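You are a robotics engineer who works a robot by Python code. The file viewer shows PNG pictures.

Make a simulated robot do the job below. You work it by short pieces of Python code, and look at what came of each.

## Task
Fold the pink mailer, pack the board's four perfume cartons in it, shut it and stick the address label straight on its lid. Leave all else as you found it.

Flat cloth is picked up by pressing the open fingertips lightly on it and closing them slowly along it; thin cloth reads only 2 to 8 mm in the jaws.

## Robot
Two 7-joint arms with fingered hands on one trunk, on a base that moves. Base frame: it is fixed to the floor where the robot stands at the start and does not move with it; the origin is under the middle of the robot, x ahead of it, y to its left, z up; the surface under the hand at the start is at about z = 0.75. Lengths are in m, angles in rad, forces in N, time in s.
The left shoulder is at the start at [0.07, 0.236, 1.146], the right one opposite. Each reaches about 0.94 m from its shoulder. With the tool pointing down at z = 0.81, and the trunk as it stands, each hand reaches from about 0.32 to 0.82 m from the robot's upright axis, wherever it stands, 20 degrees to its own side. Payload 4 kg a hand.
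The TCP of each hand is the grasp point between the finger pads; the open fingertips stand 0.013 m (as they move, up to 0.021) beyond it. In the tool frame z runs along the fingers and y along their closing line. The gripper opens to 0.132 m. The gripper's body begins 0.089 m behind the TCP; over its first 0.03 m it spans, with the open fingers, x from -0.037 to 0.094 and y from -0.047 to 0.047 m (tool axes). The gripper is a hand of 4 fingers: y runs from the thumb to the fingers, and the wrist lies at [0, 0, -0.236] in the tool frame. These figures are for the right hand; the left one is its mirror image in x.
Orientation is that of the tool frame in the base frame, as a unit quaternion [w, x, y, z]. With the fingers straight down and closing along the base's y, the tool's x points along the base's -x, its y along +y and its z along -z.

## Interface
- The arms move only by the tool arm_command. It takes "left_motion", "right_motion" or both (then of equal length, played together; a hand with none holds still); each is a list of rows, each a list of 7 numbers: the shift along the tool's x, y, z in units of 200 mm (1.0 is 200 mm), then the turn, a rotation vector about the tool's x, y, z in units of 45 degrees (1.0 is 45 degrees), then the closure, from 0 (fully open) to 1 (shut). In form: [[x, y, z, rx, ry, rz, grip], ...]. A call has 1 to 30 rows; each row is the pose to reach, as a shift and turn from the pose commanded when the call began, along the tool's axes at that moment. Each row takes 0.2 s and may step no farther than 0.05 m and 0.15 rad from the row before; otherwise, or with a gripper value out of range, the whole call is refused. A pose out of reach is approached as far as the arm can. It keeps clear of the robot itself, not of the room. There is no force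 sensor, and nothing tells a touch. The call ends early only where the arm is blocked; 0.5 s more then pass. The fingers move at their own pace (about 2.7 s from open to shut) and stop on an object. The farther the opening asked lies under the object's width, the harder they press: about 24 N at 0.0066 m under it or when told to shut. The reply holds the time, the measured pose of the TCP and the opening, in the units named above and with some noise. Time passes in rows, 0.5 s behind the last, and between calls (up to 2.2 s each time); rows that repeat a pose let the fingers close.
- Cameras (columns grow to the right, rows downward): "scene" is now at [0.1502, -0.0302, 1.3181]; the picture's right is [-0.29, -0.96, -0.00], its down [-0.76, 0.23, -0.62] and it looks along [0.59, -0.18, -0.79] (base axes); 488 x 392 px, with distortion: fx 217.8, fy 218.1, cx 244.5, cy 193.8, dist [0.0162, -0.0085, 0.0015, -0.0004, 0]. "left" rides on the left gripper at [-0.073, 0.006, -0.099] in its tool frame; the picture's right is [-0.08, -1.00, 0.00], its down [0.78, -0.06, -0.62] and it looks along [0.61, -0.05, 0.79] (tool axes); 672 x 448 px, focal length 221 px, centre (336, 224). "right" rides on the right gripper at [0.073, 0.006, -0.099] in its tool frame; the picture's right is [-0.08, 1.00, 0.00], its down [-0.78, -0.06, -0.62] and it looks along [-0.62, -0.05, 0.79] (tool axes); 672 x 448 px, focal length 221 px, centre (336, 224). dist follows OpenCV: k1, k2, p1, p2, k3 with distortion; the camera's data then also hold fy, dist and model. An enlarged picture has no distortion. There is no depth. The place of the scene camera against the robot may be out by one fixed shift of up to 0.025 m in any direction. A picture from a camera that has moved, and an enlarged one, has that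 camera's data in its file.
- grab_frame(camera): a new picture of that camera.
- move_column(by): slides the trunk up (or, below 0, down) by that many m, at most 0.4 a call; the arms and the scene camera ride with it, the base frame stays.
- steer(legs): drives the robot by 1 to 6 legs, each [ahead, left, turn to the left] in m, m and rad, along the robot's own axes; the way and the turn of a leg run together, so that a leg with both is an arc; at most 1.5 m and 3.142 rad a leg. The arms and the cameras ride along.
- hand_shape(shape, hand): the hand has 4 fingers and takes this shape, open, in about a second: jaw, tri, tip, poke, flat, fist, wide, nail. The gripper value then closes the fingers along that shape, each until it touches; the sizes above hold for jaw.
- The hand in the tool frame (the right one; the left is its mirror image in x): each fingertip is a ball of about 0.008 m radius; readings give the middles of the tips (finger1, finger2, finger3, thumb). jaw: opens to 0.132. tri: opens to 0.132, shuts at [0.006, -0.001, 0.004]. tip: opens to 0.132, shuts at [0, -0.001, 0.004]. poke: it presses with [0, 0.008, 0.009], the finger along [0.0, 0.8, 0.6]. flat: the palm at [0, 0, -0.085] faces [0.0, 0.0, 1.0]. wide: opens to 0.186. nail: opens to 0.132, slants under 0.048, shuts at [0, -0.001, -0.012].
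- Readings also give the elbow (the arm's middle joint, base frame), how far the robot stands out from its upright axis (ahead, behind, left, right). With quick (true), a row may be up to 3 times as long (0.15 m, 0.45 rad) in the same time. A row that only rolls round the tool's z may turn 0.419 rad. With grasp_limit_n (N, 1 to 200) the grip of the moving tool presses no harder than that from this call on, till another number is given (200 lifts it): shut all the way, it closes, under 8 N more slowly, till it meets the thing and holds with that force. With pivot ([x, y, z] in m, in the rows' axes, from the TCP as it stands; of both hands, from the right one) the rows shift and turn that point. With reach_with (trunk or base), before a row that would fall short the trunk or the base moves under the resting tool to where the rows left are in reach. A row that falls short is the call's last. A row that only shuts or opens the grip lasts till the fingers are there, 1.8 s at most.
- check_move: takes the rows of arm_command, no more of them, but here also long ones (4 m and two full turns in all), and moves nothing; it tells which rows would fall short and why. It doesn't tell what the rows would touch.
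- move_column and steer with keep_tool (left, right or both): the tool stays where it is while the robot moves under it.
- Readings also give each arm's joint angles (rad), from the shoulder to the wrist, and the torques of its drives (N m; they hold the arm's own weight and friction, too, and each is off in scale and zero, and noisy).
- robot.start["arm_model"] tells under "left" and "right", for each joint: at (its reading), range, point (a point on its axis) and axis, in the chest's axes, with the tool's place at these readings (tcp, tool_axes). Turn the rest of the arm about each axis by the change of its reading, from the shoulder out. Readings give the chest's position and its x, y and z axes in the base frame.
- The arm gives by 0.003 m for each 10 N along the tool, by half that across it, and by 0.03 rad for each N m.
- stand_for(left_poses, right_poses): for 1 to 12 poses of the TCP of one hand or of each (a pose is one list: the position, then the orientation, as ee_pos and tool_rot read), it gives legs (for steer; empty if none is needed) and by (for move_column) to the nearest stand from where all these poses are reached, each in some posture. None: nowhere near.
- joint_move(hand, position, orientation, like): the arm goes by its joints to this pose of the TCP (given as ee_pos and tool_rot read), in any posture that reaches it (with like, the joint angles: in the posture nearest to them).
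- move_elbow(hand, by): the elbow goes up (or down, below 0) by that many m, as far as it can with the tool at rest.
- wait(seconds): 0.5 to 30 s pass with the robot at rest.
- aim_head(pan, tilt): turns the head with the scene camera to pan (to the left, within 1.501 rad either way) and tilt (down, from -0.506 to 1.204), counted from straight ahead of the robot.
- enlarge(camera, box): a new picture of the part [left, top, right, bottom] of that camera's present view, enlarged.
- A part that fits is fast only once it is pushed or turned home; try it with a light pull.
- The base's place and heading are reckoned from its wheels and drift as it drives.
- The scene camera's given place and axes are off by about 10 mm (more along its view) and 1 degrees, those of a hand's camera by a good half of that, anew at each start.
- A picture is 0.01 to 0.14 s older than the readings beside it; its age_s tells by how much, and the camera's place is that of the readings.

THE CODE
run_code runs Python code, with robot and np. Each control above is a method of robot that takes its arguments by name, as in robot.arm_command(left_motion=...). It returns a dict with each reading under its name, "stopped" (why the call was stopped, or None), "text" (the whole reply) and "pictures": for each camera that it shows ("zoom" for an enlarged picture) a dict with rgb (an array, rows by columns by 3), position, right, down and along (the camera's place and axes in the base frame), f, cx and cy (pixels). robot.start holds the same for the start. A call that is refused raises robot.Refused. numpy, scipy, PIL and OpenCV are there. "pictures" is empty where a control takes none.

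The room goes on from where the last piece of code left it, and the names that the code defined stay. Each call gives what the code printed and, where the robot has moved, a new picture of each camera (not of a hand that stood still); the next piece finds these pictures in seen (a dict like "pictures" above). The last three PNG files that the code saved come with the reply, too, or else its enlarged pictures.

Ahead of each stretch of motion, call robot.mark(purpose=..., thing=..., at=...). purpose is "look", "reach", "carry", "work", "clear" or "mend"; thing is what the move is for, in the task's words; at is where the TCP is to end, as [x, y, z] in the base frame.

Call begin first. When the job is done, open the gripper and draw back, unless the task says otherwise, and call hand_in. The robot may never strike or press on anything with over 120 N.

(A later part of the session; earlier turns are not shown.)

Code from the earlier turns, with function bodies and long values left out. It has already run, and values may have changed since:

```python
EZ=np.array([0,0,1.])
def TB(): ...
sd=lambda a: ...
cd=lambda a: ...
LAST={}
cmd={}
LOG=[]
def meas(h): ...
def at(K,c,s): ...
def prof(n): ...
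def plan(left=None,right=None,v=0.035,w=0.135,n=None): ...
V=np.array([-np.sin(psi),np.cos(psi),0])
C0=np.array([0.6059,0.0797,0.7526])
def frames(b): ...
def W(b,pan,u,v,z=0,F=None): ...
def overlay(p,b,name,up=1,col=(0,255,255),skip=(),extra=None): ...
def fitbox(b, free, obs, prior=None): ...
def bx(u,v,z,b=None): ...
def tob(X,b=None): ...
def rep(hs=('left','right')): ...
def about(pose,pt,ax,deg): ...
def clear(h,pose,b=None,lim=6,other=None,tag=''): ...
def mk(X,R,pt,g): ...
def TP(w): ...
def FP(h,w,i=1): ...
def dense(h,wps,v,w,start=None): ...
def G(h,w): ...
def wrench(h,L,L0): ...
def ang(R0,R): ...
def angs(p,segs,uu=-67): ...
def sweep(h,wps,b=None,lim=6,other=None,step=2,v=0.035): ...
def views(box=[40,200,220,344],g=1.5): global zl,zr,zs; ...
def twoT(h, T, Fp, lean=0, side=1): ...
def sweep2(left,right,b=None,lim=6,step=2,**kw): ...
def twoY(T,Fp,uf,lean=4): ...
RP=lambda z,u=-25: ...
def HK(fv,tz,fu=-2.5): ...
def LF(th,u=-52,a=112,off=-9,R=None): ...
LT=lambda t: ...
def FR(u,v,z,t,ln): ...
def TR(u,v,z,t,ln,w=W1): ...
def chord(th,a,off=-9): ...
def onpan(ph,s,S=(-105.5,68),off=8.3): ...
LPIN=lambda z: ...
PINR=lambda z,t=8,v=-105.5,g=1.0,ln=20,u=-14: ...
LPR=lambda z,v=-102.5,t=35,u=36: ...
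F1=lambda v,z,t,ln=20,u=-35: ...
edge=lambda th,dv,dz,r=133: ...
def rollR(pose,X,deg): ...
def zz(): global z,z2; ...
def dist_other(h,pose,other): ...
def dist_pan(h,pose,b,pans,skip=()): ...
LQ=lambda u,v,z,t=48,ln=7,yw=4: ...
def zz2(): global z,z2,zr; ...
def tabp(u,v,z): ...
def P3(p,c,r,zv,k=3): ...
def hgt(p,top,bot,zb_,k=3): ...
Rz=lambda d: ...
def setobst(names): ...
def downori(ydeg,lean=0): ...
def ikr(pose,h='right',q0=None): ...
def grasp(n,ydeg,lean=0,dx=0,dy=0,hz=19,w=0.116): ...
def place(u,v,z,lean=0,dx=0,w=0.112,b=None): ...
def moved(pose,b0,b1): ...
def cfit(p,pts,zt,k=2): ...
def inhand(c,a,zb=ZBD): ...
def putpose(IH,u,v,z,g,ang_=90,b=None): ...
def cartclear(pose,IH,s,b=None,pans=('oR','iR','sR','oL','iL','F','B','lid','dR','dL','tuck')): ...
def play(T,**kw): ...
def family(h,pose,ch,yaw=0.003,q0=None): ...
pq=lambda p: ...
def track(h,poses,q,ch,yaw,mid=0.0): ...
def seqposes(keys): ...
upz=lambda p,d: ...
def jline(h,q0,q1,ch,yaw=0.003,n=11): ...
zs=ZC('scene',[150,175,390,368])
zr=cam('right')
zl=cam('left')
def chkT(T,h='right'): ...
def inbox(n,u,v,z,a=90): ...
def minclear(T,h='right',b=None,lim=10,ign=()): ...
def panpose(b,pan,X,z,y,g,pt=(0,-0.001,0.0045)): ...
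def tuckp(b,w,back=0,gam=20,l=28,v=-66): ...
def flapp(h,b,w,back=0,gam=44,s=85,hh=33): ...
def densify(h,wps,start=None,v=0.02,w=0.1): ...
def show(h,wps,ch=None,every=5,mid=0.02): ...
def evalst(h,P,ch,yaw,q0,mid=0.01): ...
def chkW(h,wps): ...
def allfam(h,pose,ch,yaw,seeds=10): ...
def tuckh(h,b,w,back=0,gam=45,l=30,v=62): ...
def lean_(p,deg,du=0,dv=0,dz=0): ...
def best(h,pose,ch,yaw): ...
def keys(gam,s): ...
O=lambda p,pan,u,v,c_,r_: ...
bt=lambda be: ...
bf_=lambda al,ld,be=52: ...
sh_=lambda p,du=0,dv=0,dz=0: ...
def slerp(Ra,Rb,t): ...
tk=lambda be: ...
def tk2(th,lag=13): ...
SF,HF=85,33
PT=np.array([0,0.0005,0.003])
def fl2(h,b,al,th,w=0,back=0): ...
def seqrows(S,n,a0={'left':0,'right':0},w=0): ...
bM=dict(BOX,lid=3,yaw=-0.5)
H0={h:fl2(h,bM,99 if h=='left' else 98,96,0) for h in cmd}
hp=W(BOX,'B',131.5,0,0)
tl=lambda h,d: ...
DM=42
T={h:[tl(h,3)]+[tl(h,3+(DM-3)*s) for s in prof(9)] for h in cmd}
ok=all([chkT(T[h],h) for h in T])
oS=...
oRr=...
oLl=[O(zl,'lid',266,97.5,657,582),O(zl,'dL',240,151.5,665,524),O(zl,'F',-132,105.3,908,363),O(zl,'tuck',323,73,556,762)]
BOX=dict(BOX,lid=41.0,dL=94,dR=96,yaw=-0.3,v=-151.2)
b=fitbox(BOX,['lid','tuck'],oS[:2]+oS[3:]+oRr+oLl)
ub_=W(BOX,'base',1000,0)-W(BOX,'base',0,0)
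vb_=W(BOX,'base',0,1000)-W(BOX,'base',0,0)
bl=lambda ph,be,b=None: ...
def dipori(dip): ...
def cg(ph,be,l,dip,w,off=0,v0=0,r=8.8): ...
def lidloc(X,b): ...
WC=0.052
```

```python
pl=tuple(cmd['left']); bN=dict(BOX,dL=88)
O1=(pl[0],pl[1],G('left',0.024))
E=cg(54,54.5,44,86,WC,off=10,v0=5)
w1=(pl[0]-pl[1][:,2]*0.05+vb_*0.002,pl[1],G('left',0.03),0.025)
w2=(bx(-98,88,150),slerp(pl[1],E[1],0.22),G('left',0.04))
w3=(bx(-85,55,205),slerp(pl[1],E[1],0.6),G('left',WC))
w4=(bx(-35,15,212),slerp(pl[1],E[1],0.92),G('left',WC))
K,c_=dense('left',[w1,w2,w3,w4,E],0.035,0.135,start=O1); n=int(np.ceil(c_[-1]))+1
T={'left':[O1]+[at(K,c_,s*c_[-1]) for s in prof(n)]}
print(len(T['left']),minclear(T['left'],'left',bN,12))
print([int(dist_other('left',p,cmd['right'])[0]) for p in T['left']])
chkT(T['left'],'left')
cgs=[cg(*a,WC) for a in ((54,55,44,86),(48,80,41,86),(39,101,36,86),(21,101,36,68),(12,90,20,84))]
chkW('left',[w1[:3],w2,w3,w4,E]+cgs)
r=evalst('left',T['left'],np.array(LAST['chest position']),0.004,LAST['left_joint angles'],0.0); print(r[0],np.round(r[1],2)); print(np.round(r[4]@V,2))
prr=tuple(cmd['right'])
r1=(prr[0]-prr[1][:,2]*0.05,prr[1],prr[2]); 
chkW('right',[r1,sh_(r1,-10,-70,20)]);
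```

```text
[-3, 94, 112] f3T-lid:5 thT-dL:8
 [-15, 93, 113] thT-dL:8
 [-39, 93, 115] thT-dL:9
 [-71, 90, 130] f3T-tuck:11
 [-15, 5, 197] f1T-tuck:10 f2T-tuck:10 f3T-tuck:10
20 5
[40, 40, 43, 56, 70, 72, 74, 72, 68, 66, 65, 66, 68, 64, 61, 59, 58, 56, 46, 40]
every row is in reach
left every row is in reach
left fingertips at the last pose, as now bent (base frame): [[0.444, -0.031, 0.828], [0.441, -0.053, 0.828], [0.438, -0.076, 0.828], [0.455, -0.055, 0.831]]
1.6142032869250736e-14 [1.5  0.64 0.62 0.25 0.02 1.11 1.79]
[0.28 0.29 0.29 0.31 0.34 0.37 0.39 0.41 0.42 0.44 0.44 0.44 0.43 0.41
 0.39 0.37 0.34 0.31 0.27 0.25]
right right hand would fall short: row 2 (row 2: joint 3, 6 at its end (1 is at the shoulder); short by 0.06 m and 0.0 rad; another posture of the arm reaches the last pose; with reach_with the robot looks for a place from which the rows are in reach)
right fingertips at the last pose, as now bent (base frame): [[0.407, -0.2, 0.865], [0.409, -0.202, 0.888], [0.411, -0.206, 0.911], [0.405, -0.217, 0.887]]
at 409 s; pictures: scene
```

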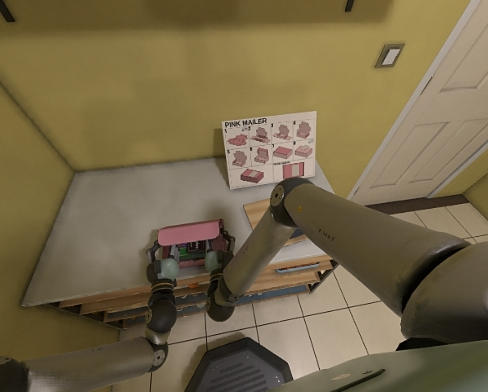

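```python
def rotp(p,ax,deg): return about(p,p[0],ax,deg)
cands={}
for dp in (15,30,45):
    a=rotp(sh_(r1,-10,-30,10),vb_,dp*0.5); c_=rotp(sh_(r1,-5,-80,25),vb_,dp)
    print(dp,np.round(c_[1][:,2],2)); chkW('right',[r1,a,c_])
for yw in (20,40):
    a=rotp(rotp(sh_(r1,-10,-30,10),vb_,10),EZ,yw*.5); c_=rotp(rotp(sh_(r1,0,-80,25),vb_,25),EZ,yw)
    print('yaw',yw,np.round(c_[1][:,2],2)); chkW('right',[r1,a,c_])
allfam('right',prr,np.array(LAST['chest position']),0.004)
```

```text
15 [ 0.92 -0.19 -0.35]
right every row is in reach
right fingertips at the last pose, as now bent (base frame): [[0.405, -0.21, 0.87], [0.413, -0.213, 0.892], [0.421, -0.217, 0.913], [0.408, -0.227, 0.891]]
30 [ 0.8  -0.17 -0.58]
right every row is in reach
right fingertips at the last pose, as now bent (base frame): [[0.399, -0.209, 0.872], [0.412, -0.213, 0.891], [0.426, -0.217, 0.909], [0.408, -0.227, 0.891]]
45 [ 0.62 -0.15 -0.77]
right every row is in reach
right fingertips at the last pose, as now bent (base frame): [[0.394, -0.209, 0.875], [0.411, -0.213, 0.89], [0.429, -0.218, 0.904], [0.407, -0.227, 0.891]]
yaw 20 [ 0.85  0.12 -0.51]
right every row is in reach
right fingertips at the last pose, as now bent (base frame): [[0.403, -0.213, 0.871], [0.415, -0.212, 0.891], [0.427, -0.212, 0.91], [0.416, -0.227, 0.891]]
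yaw 40 [ 0.76  0.41 -0.51]
right right hand would fall short: row 3 (row 3: joint 3, 5 at its end (1 is at the shoulder); short by 0.033 m and 0.262 rad; another posture of the arm reaches the last pose; with reach_with the robot looks for a place from which the rows are in reach)
right fingertips at the last pose, as now bent (base frame): [[0.402, -0.216, 0.871], [0.412, -0.212, 0.891], [0.424, -0.207, 0.91], [0.418, -0.225, 0.891]]
    40 [-0.35 -0.41 -0.18  1.44  0.28  0.44 -1.81] [-0.07 -0.17  1.06] .. [ 0.22  0.12 -1.44  1.17  1.47 -0.33 -0.99] [ 0.1  -0.33  1.03]
at 409 s; pictures: scene
```

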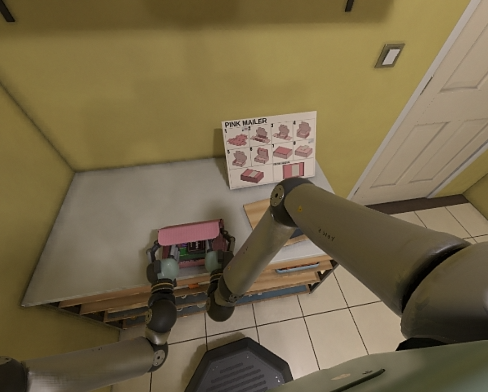

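```python
w2=(bx(-100,76,150),slerp(pl[1],E[1],0.22),G('left',0.04))
w3=(bx(-85,32,205),slerp(pl[1],E[1],0.6),G('left',WC))
w4=(bx(-35,10,212),slerp(pl[1],E[1],0.92),G('left',WC))
K,c_=dense('left',[w1,w2,w3,w4,E],0.035,0.135,start=O1); n=int(np.ceil(c_[-1]))+1
T={'left':[O1]+[at(K,c_,s*c_[-1]) for s in prof(n)]}
m=minclear(T['left'],'left',bN,8); dm=min(dist_other('left',p,cmd['right'])[0] for p in T['left'])
r=evalst('left',T['left'],np.array(LAST['chest position']),0.004,LAST['left_joint angles'],0.0); print(m,dm,r[2])
if chkT(T['left'],'left') and m>3 and dm>25:
    robot.mark(purpose='reach',thing="mailer's tuck flap",at=E[0].tolist())
    play(T); rep(); print('elbV',np.array(LAST['left_elbow'])@V)
views([135,160,265,275])
```

```text
[-3, 94, 112] f3T-lid:5 thT-dL:8
 [-15, 93, 113] thT-dL:8
5 40.69355633233886 0.43219696742627517
every row is in reach
left t=415.6 tcp(box) [-15.8   6.2 199.6] err [-1.   1.2  2.4] rot [ 0.01 -0.14 -0.15] w 0.0516 elb [0.356 0.212 1.333] q [ 1.5   0.26 -1.78  1.56 -1.31 -0.14 -0.39]
   tool [[-23.4, 33.5, 4.8], [-0.7, 33.8, 4.8], [23.0, 34.2, 5.1], [1.2, -34.3, 3.1]]
   box [[-48.8, 29.7, 192.4], [-49.2, 7.0, 192.4], [-49.6, -16.7, 192.0], [18.6, 4.9, 199.0]] tq [23.71, 0.41, 10.31, 1.05, 0.13, 0.08, 0.21]
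right t=415.6 tcp(box) [ -4.4 -93.6 109.9] err [-0.9 -1.3 -0.6] rot [-0.13  0.22  0.16] w 0.0008 elb [ 0.312 -0.294  1.185] q [ 1.1  -0.03 -2.58  1.46 -0.03 -1.88  1.16]
   tool [[22.8, 7.1, 4.3], [-0.4, 6.5, 4.0], [-22.7, 6.3, 5.5], [-0.3, -8.8, 2.7]]
   box [[-1.7, -85.1, 87.3], [0.1, -87.5, 110.4], [3.7, -89.5, 132.3], [-2.4, -102.6, 109.3]] tq [14.58, -1.59, 3.57, 1.49, 0.37, -0.68, 0.05]
elbV 0.2514309785800493
at 416 s; pictures: scene, left, s.png, r.png, l.png
```

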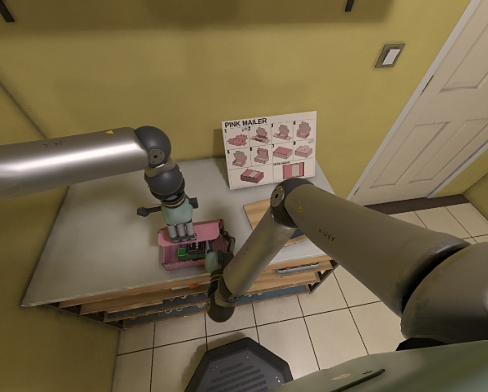

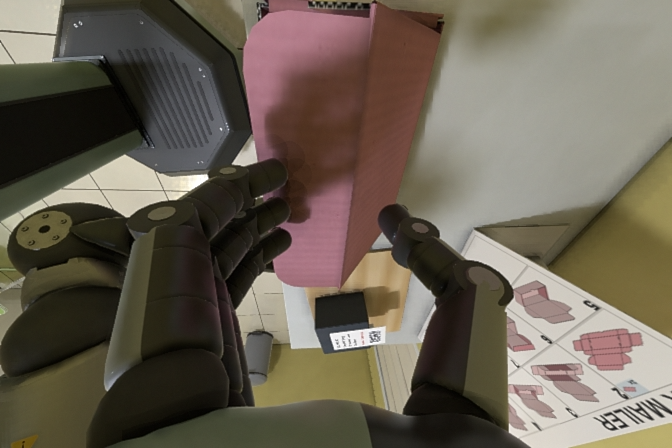

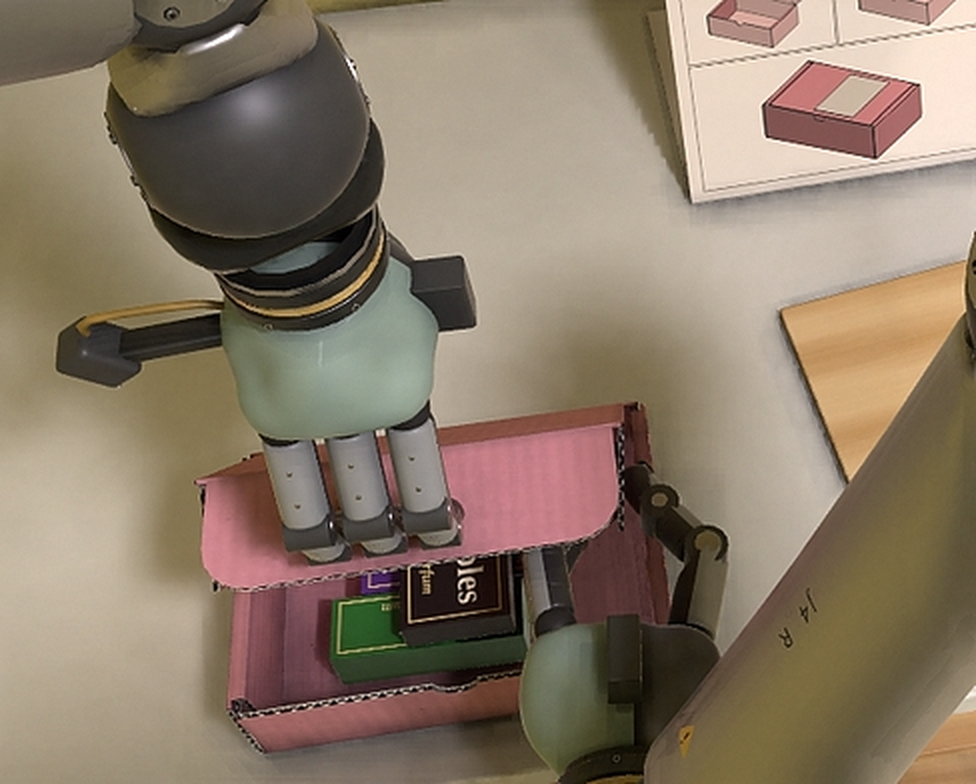

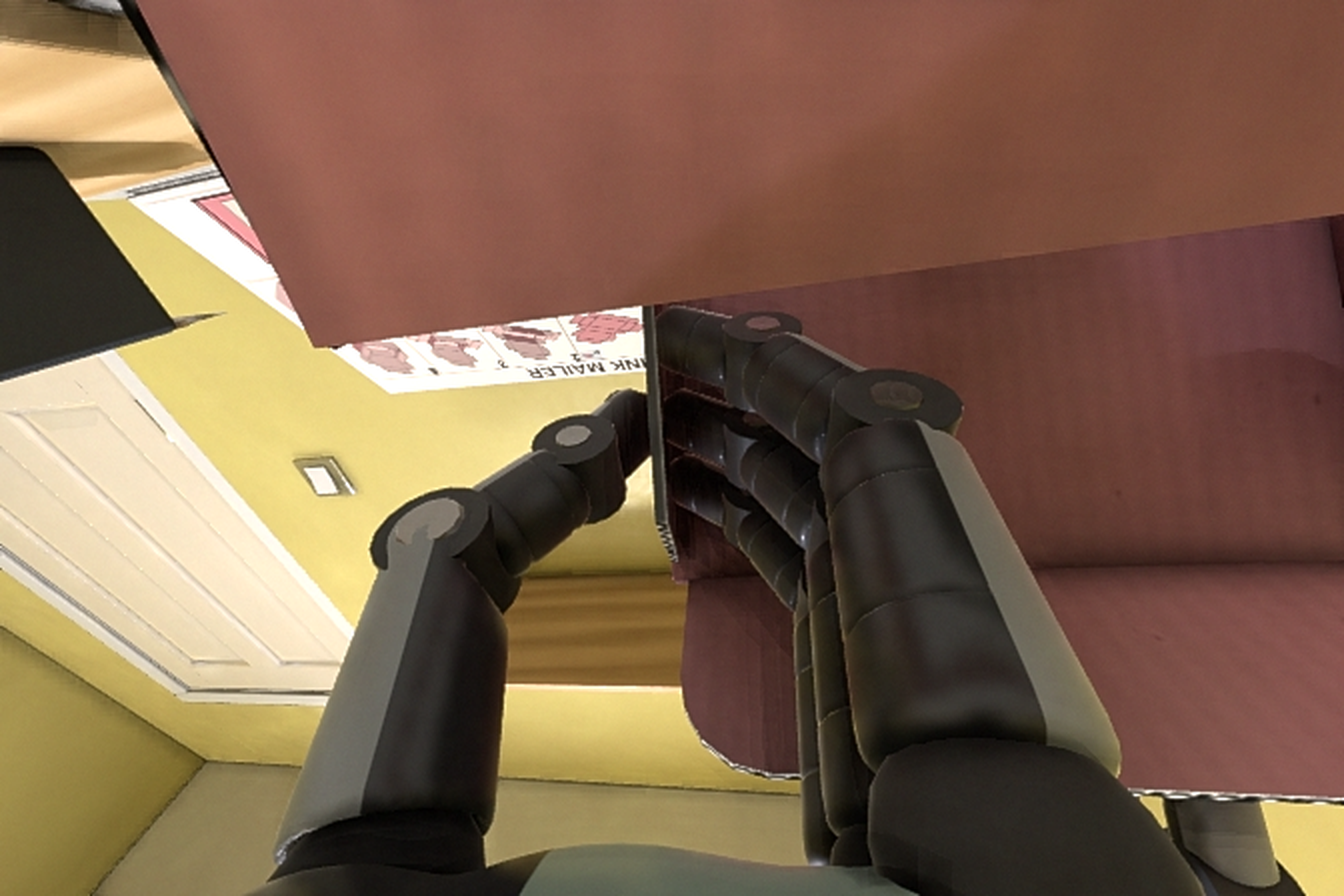

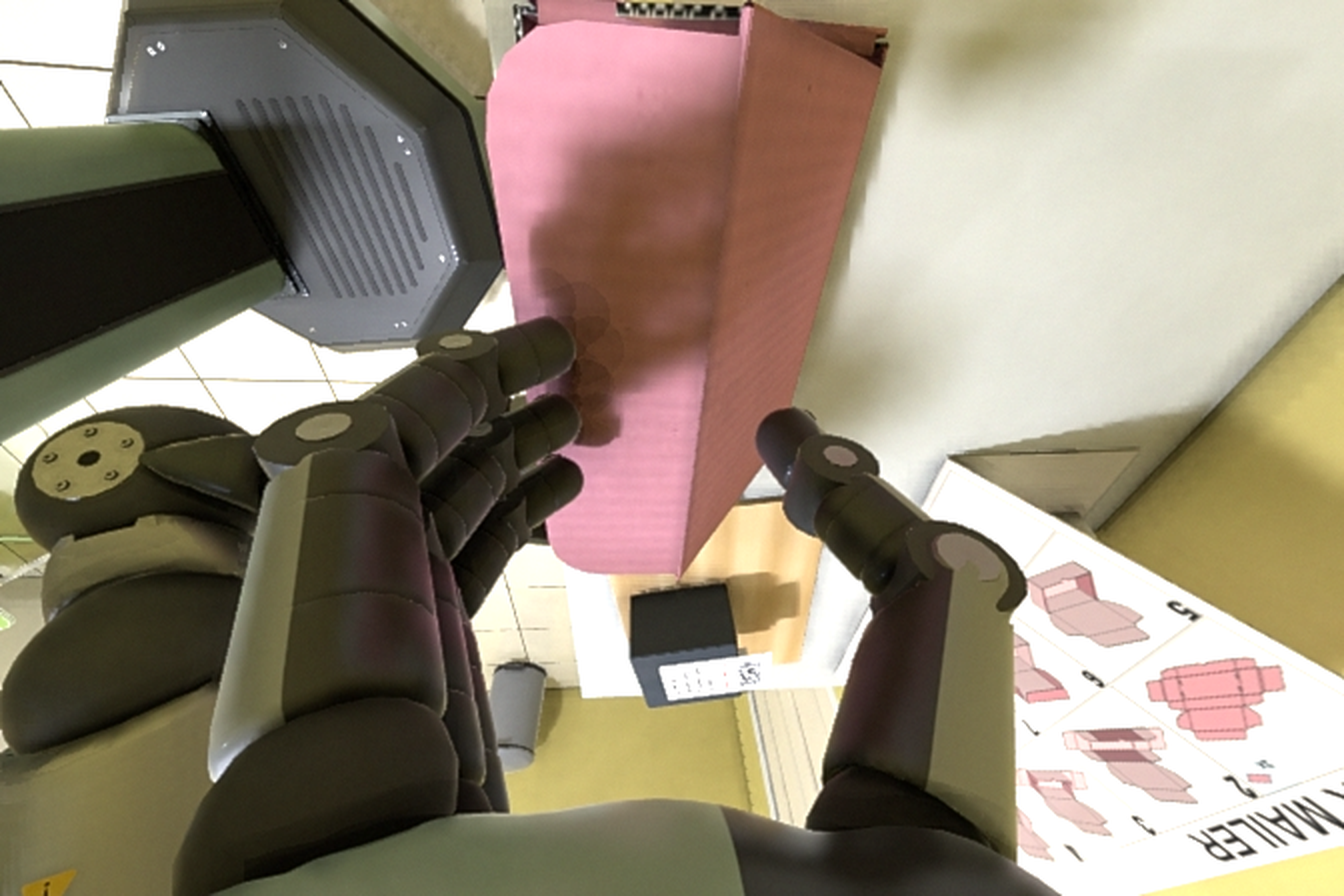

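```python
oS=[O(zs,'lid',266,-97.5,622,422),O(zs,'lid',266,97.5,196,481),O(zs,'B',131.5,-105.3,638,404),O(zs,'tuck',323,73,244,589),O(zs,'tuck',323,-73,575,541),O(zs,'F',-132,11,425,689),O(zs,'F',-132,105.3,235,717),O(zs,'base',-69,108,262,753)]
oLl=[O(zl,'lid',266,97.5,750,3),O(zl,'lid',266,-97.5,680,581),O(zl,'lid',131.5,97.5,882,67),O(zl,'tuck',323,73,489,100),O(zl,'B',131.5,105.3,887,44)]
b=fitbox(dict(BOX,dL=88),['u','v','yaw','lid','tuck','B','F'],oS+oLl,prior={'B':0.2,'F':0.3})
bL=fitbox(b,['u','v','lid'],oLl)
X=np.array(LAST['left_fingertips']); print([np.round((np.linalg.inv(frames(bL)['tuck'])@np.r_[(x-C0)@TB()*1000,1])[:3]-[266,0,0],1) for x in X])
overlay(zl,bL,'l.png',2);
```

```text
{'u': -102.9, 'v': -148.9, 'yaw': -0.3, 'lid': 40.6, 'tuck': 55.3, 'B': 85.1, 'F': 84.7} res [ 2.4  2.2  2.4  1.9  0.2  1.5  2.1  1.2  0.2  2.5  1.8 13.5  0.4]
{'u': -102.8, 'v': -148.4, 'lid': 40.7} res [ 1.6  2.9  1.1 12.1  0.9]
[array([530.5,  28.2, 907.5]), array([508. ,  31.2, 908. ]), array([484.5,  34.4, 908.1]), array([498.1, -36.2, 909.9])]
at 416 s; pictures: l.png
```

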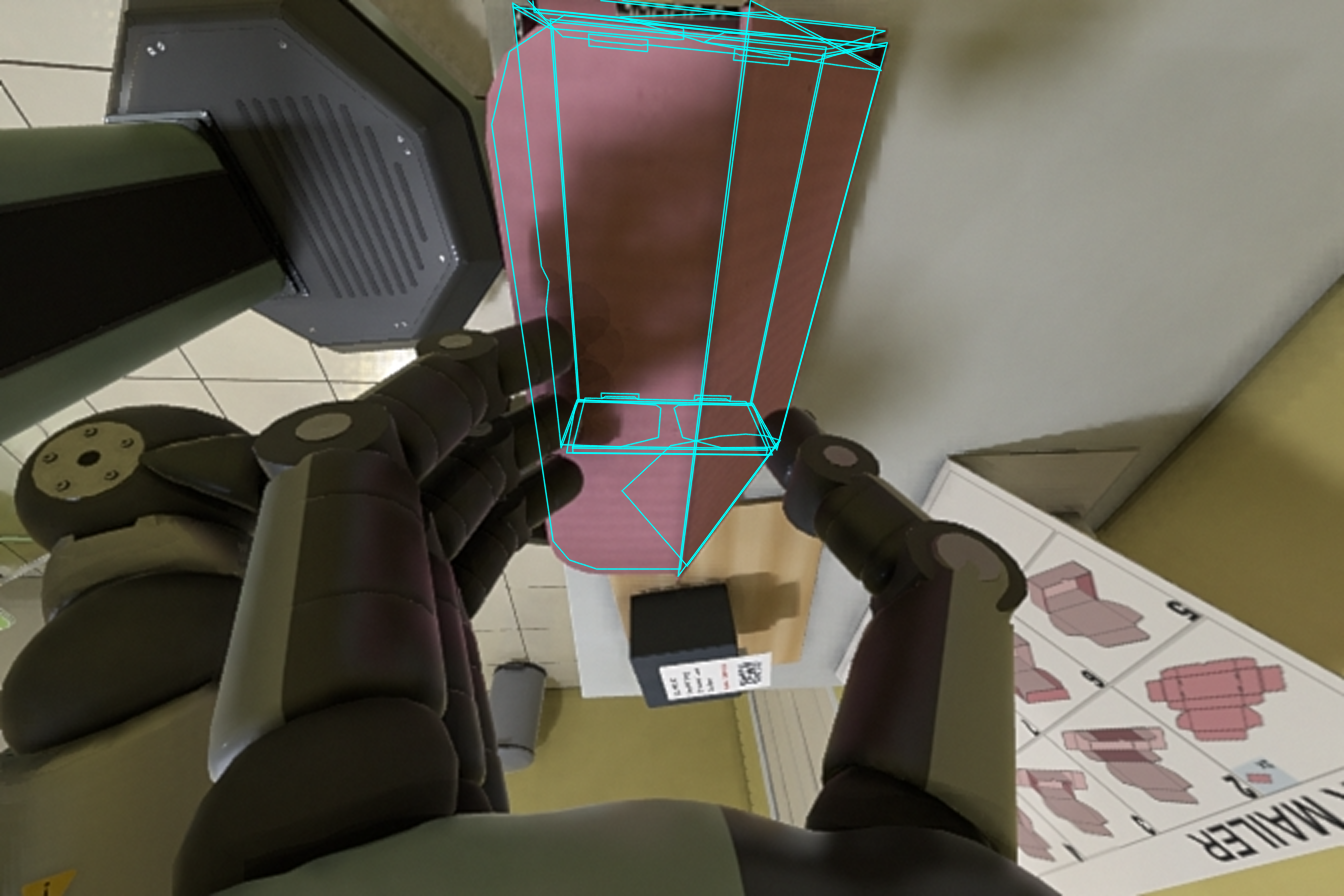

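```python
BOX=dict(BOX,u=-103.2,v=-149.0,yaw=-0.3,B=85.0,F=85.0,lid=40.7,tuck=55,dL=88)
ub_=W(BOX,'base',1000,0)-W(BOX,'base',0,0); vb_=W(BOX,'base',0,1000)-W(BOX,'base',0,0)
C1=cg(54.3,62,43,86,WC,v0=3)
TLd=plan(left=[C1],v=0.01)
prr=tuple(cmd['right']); gO=G('right',0.024)
O1=(prr[0]-vb_*0.001,prr[1],gO)
r1=(O1[0]-prr[1][:,2]*0.05,prr[1],gO)
r2=rotp(sh_(r1,-12,-35,2),vb_,12); r3=rotp(sh_(r1,0,-95,25),vb_,35); r3=(r3[0],r3[1],G('right',0.03))
K,c_=dense('right',[r1+(0.022,),r2+(0.028,),r3],0.035,0.135,start=O1); n=int(np.ceil(c_[-1]))+1
TR={'right':[O1]+[at(K,c_,s*c_[-1]) for s in prof(n)]}
print(len(TR['right']),minclear(TR['right'],'right',dict(BOX,tuck=63,dR=88),12), min(dist_other('right',p,C1)[0] for p in TR['right'])); chkT(TR['right'])
```

```text
[-4, -95, 111] f3T-lid:6 f3p-tuck:8 f3T-dR:11 thT-dR:9
 [-15, -95, 112] f3p-tuck:8 thT-dR:8
 [-36, -93, 114] f3m-tuck:9 thT-dR:7
 [-55, -95, 115] f3m-tuck:10
 [-63, -117, 117] f3m-tuck:10
9 6 24.790831831559906
every row is in reach
at 416 s; pictures: scene
```

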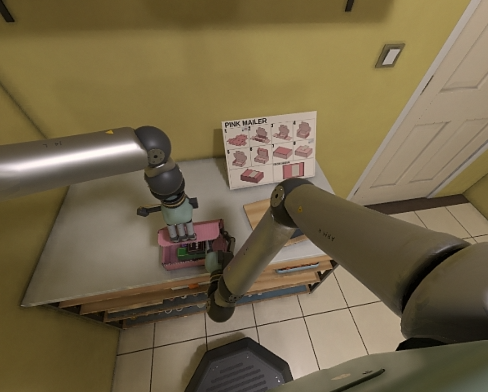

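```python
robot.mark(purpose='work',thing="mailer's tuck flap",at=C1[0].tolist())
play(TLd)
robot.mark(purpose='clear',thing="mailer's right dust flap",at=r3[0].tolist())
play(TR); rep()
views([135,160,265,275])
```

```text
left t=419.3 tcp(box) [-16.4   1.5 182.2] err [-2.  -1.5  0. ] rot [-0.16  0.01 -0.16] w 0.0516 elb [0.357 0.204 1.333] q [ 1.51  0.24 -1.85  1.54 -1.25 -0.12 -0.39]
   tool [[-23.4, 33.5, 4.8], [-0.7, 33.8, 4.8], [23.2, 33.0, 4.0], [1.2, -34.3, 3.1]]
   box [[-49.4, 24.9, 175.0], [-49.8, 2.2, 175.1], [-49.1, -21.7, 176.0], [18.0, 0.2, 181.5]] tq [23.42, 1.23, 9.48, 0.64, -0.12, -0.22, 0.22]
right t=419.3 tcp(box) [ -54.9 -186.2  139.5] err [-0.7  0.5 -0.8] rot [ 0.1   0.05 -0.1 ] w 0.0291 elb [ 0.266 -0.508  1.219] q [ 1.1   0.65 -2.04  2.1  -0.31 -1.56  0.84]
   tool [[22.7, 23.4, 6.3], [-0.1, 22.0, 5.6], [-22.0, 23.9, 4.4], [0.2, -24.9, 4.8]]
   box [[-62.1, -161.6, 118.5], [-48.1, -164.8, 136.2], [-34.7, -164.6, 153.7], [-54.1, -211.3, 135.9]] tq [13.12, 1.4, 5.45, 4.33, 0.55, -0.62, -0.01]
at 419 s; pictures: scene, right, left, s.png, r.png, l.png
```

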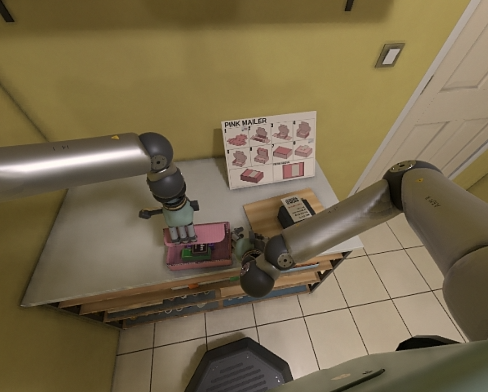

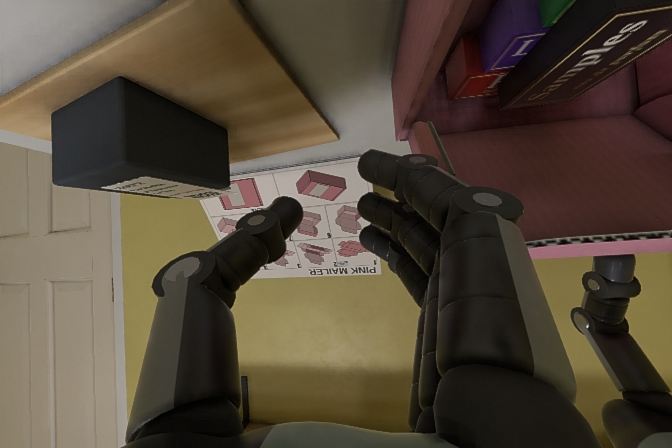

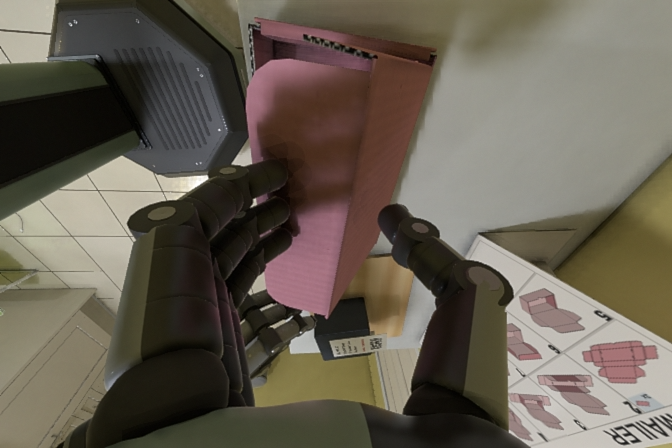

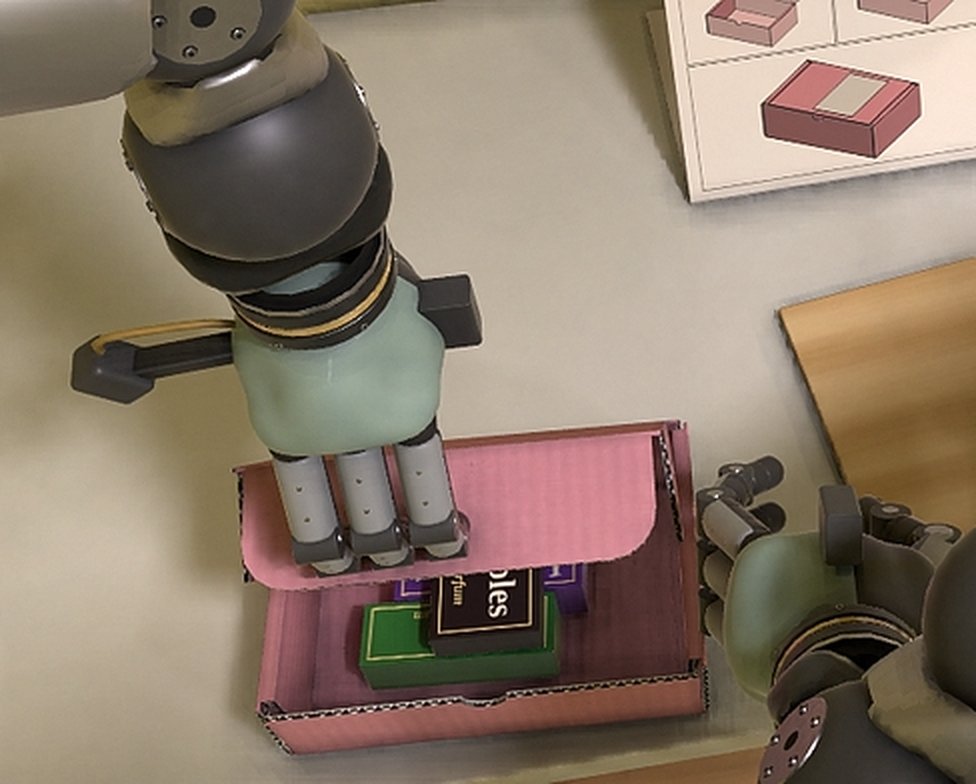

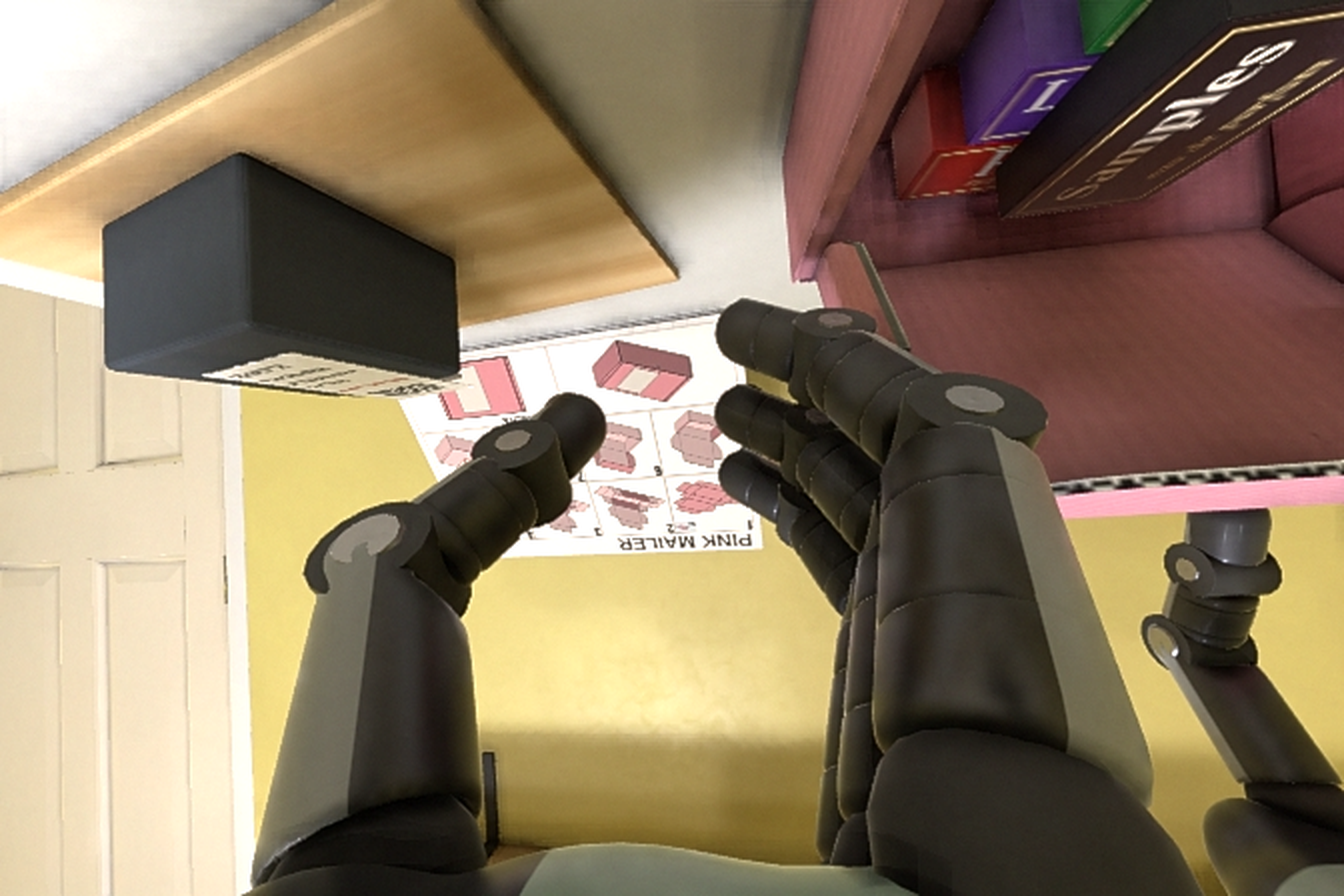

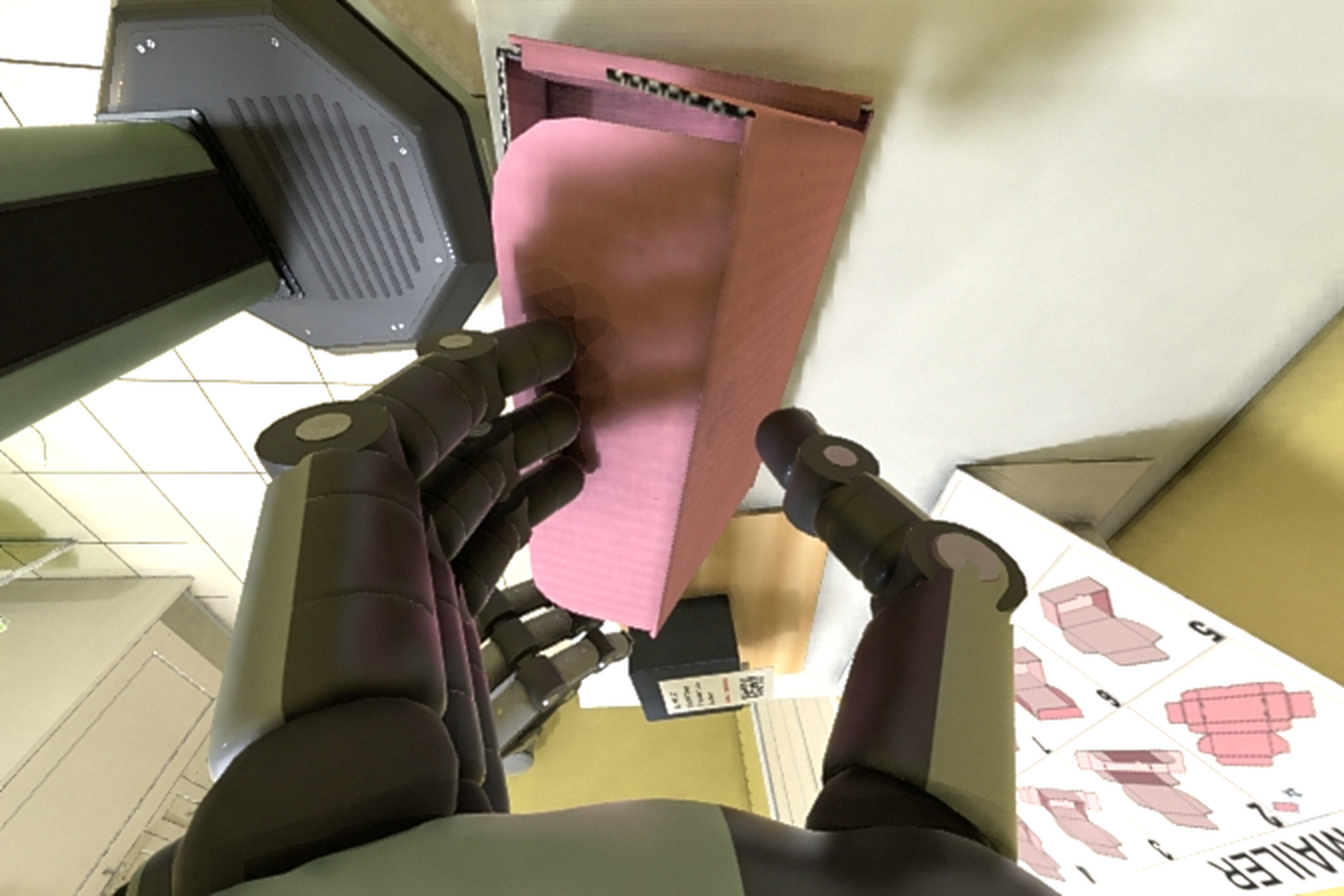

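```python
oS=[O(zs,'lid',266,-97.5,662,432),O(zs,'lid',266,97.5,233,469),O(zs,'B',131.5,-105.3,679,422),O(zs,'tuck',323,73,282,589),O(zs,'tuck',323,-73,612,560),O(zs,'F',-132,11,456,703),O(zs,'F',-132,-11,506,698),O(zs,'F',-132,105.3,265,718),O(zs,'base',-69,108,290,755),O(zs,'base',-69,-108,707,712),O(zs,'dL',240,151.5,247,582),O(zs,'dR',240,-151.5,679,541)]
oLl=[O(zl,'lid',266,97.5,752,113),O(zl,'lid',266,-97.5,654,638),O(zl,'lid',131.5,97.5,866,132),O(zl,'B',131.5,105.3,873,110),O(zl,'dL',240,151.5,608,74),O(zl,'F',-132,105.3,500,48)]
oRr=[O(zr,'lid',131.5,97.5,1268,232),O(zr,'lid',131.5,-97.5,818,279),O(zr,'base',69,-108,784,160)]
b=fitbox(dict(BOX,v=-166,yaw=-3),['u','v','yaw','lid','tuck','B','F','dL','dR'],oS+oLl+oRr,prior={'B':0.2,'F':0.3})
bL=fitbox(b,['u','v','lid'],oLl)
for nme,bb in(('all',b),('L',bL)):
    p,R=meas('left'); print(nme,[np.round((np.linalg.inv(frames(bb)['tuck'])@np.r_[(p+R@FP('left',WC,i)-C0)@TB()*1000,1])[:3]-[266,0,0],1) for i in range(3)])
overlay(zs,b,'s.png',2); overlay(zr,b,'r.png',2); overlay(zl,b,'l.png',2);
```

```text
{'u': -112.2, 'v': -168.7, 'yaw': -3.6, 'lid': 37.2, 'tuck': 72.1, 'B': 85.7, 'F': 84.5, 'dL': 85.1, 'dR': 83.9} res [1.4 0.3 0.8 0.8 1.3 2.3 1.9 1.5 1.2 1.5 1.2 0.7 0.8 1.8 1.8 1.1 0.2 2.3
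 5.3 2.1 3.7]
{'u': -111.4, 'v': -168.5, 'lid': 37.4} res [0.2 1.9 1.1 0.5 1.  1.5]
all [array([ 42.5,  41.8, -12.5]), array([ 41.3,  18.9, -12.3]), array([ 40.1,  -4.1, -12. ])]
L [array([ 42.8,  41.6, -13. ]), array([ 41.6,  18.6, -12.8]), array([ 40.3,  -4.3, -12.5])]
at 419 s; pictures: s.png, r.png, l.png
```

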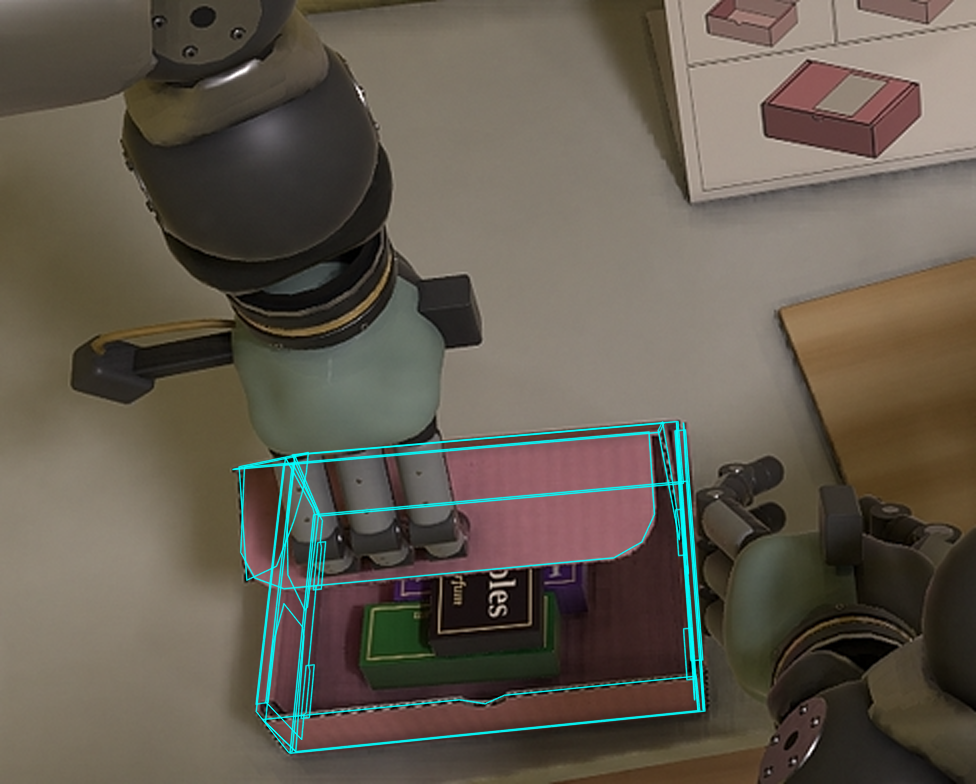

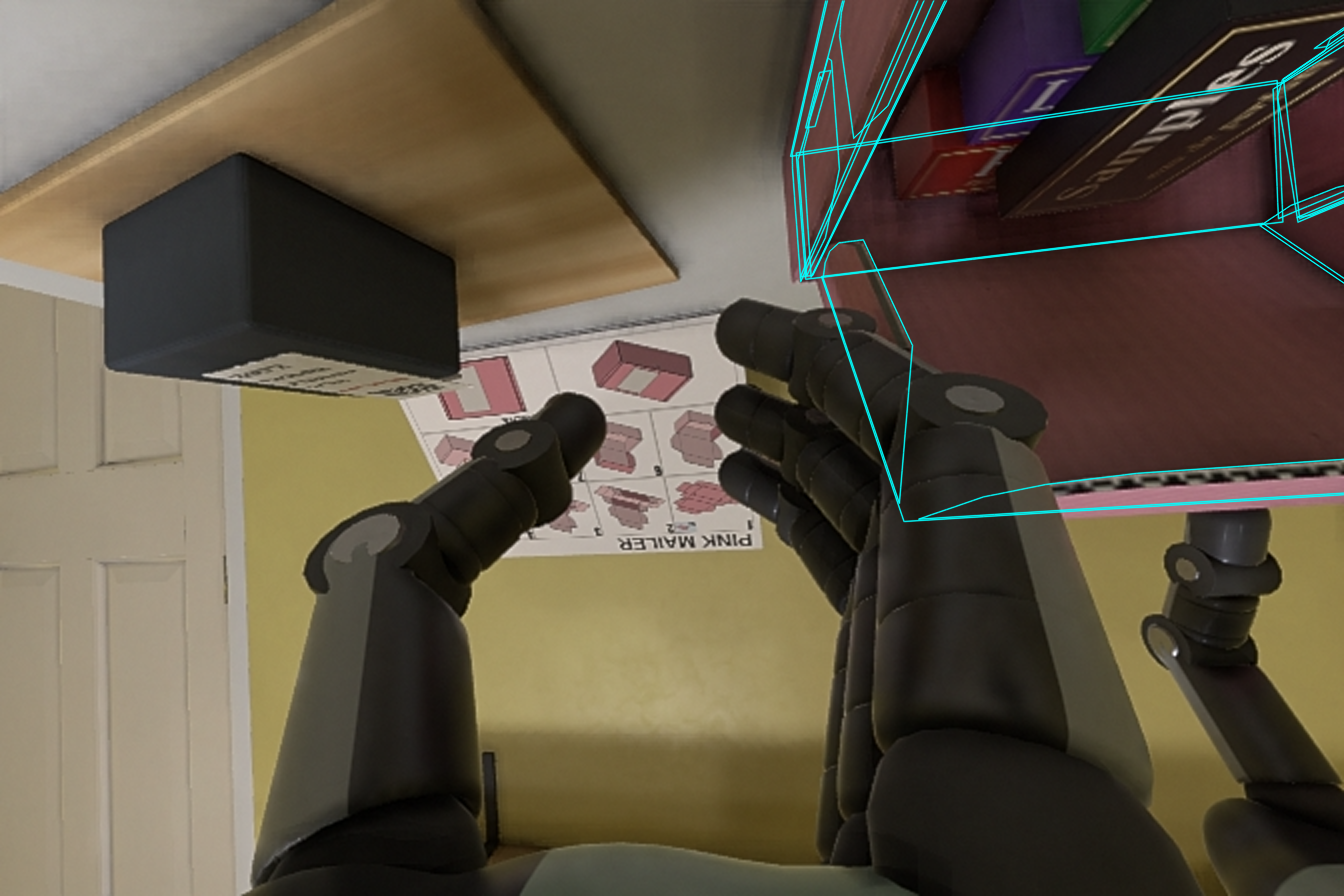

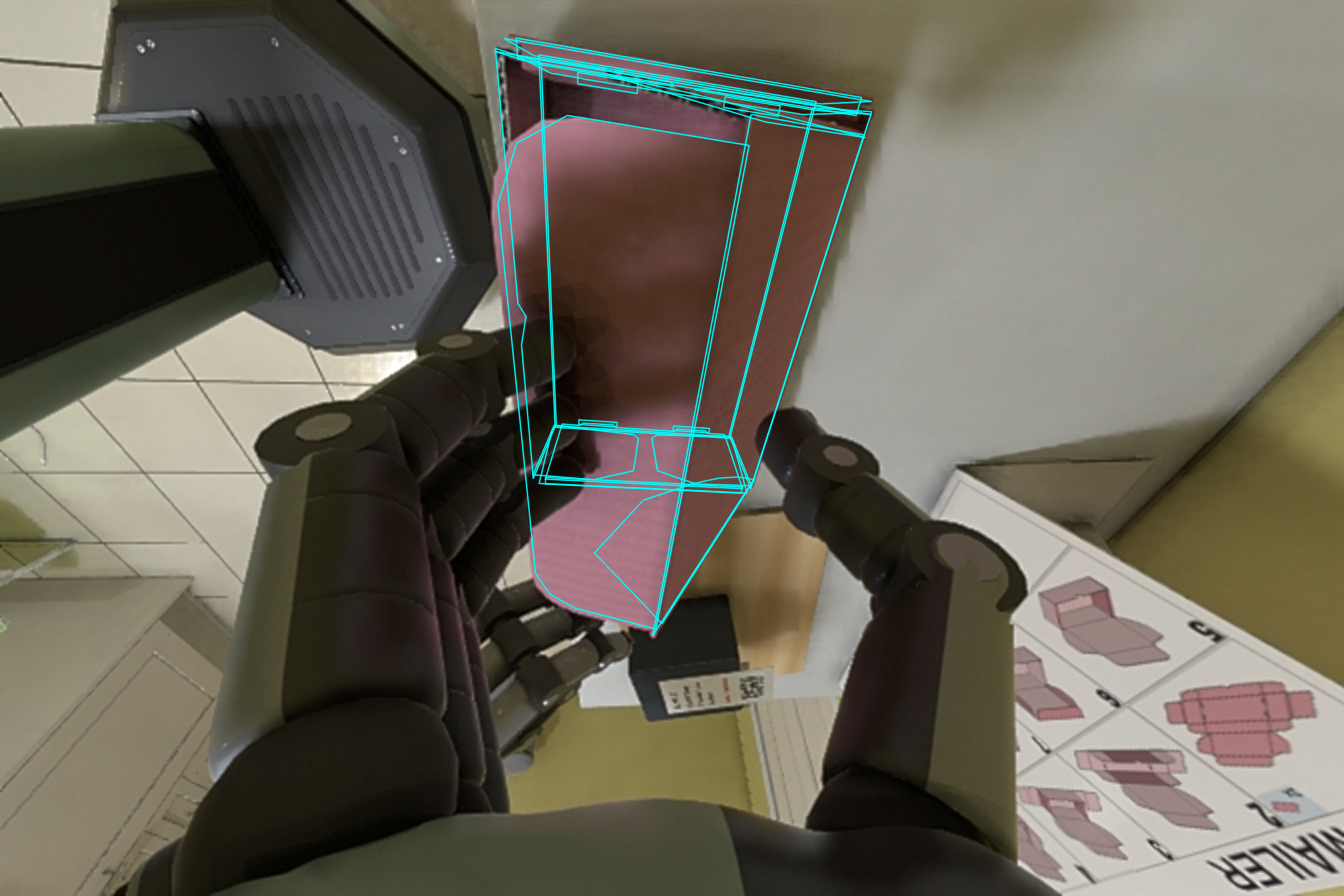

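```python
BOX=dict(b,u=-111.8,v=-168.6)
ub_=W(BOX,'base',1000,0)-W(BOX,'base',0,0); vb_=W(BOX,'base',0,1000)-W(BOX,'base',0,0)
def setc():
    for n,(u_,v_,z_,a_) in dict(rose=(46.6,-10.6,1,90),lav=(12.8,2,1,90),lily=(-22,17.9,1,90),samp=(6,-2,32,0)).items(): inbox(n,u_,v_,z_,a_)
    setobst(['rose','lav','lily','samp'])
setc()
V0=19
wp=[cg(54,78,40.5,86,WC,v0=V0,r=9.8),cg(49,87,39,86,WC,v0=V0,r=9.4),cg(44,95,37.5,86,WC,v0=V0,r=9),cg(38,102,36,86,WC,v0=V0,r=8.8)]
T=plan(left=wp,v=0.012)
print(len(T['left']),min(dist_other('left',p,cmd['right'])[0] for p in T['left']))
if chkT(T['left'],'left'):
    robot.mark(purpose='work',thing="mailer's lid and tuck flap",at=wp[-1][0].tolist())
    Lref=LOG[-1]; play(T); rep()
views([135,160,265,275])
```

```text
7 84.28503881694549
every row is in reach
left t=421.2 tcp(box) [-25.1  19.2 127.1] err [-1.6  0.3  3.4] rot [-0.2  -0.32 -0.1 ] w 0.0505 elb [0.352 0.2   1.302] q [ 1.42  0.23 -1.91  1.52 -1.15 -0.2  -0.47]
   tool [[-22.1, 35.1, 5.0], [0.1, 35.5, 6.0], [23.3, 34.4, 4.7], [0.0, -32.0, 2.7]]
   box [[-59.7, 41.3, 119.4], [-60.1, 19.1, 118.4], [-59.1, -4.1, 119.9], [7.0, 19.1, 126.8]] tq [21.34, 1.97, 8.51, 0.62, 0.34, -0.45, 0.26]
right t=421.2 tcp(box) [ -37.1 -169.2  139.5] err [-1.1  0.3 -0.8] rot [ 0.1   0.05 -0.1 ] w 0.0291 elb [ 0.266 -0.509  1.217] q [ 1.09  0.65 -2.03  2.09 -0.34 -1.56  0.87]
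   tool [[22.7, 23.4, 6.3], [-0.1, 22.0, 5.6], [-22.0, 23.9, 4.4], [0.2, -24.9, 4.8]]
   box [[-45.7, -145.0, 118.5], [-31.6, -147.4, 136.2], [-18.2, -146.4, 153.7], [-34.9, -194.2, 135.9]] tq [13.55, 1.23, 5.68, 4.48, 0.51, -0.6, -0.04]
at 421 s; pictures: scene, left, s.png, r.png, l.png
```

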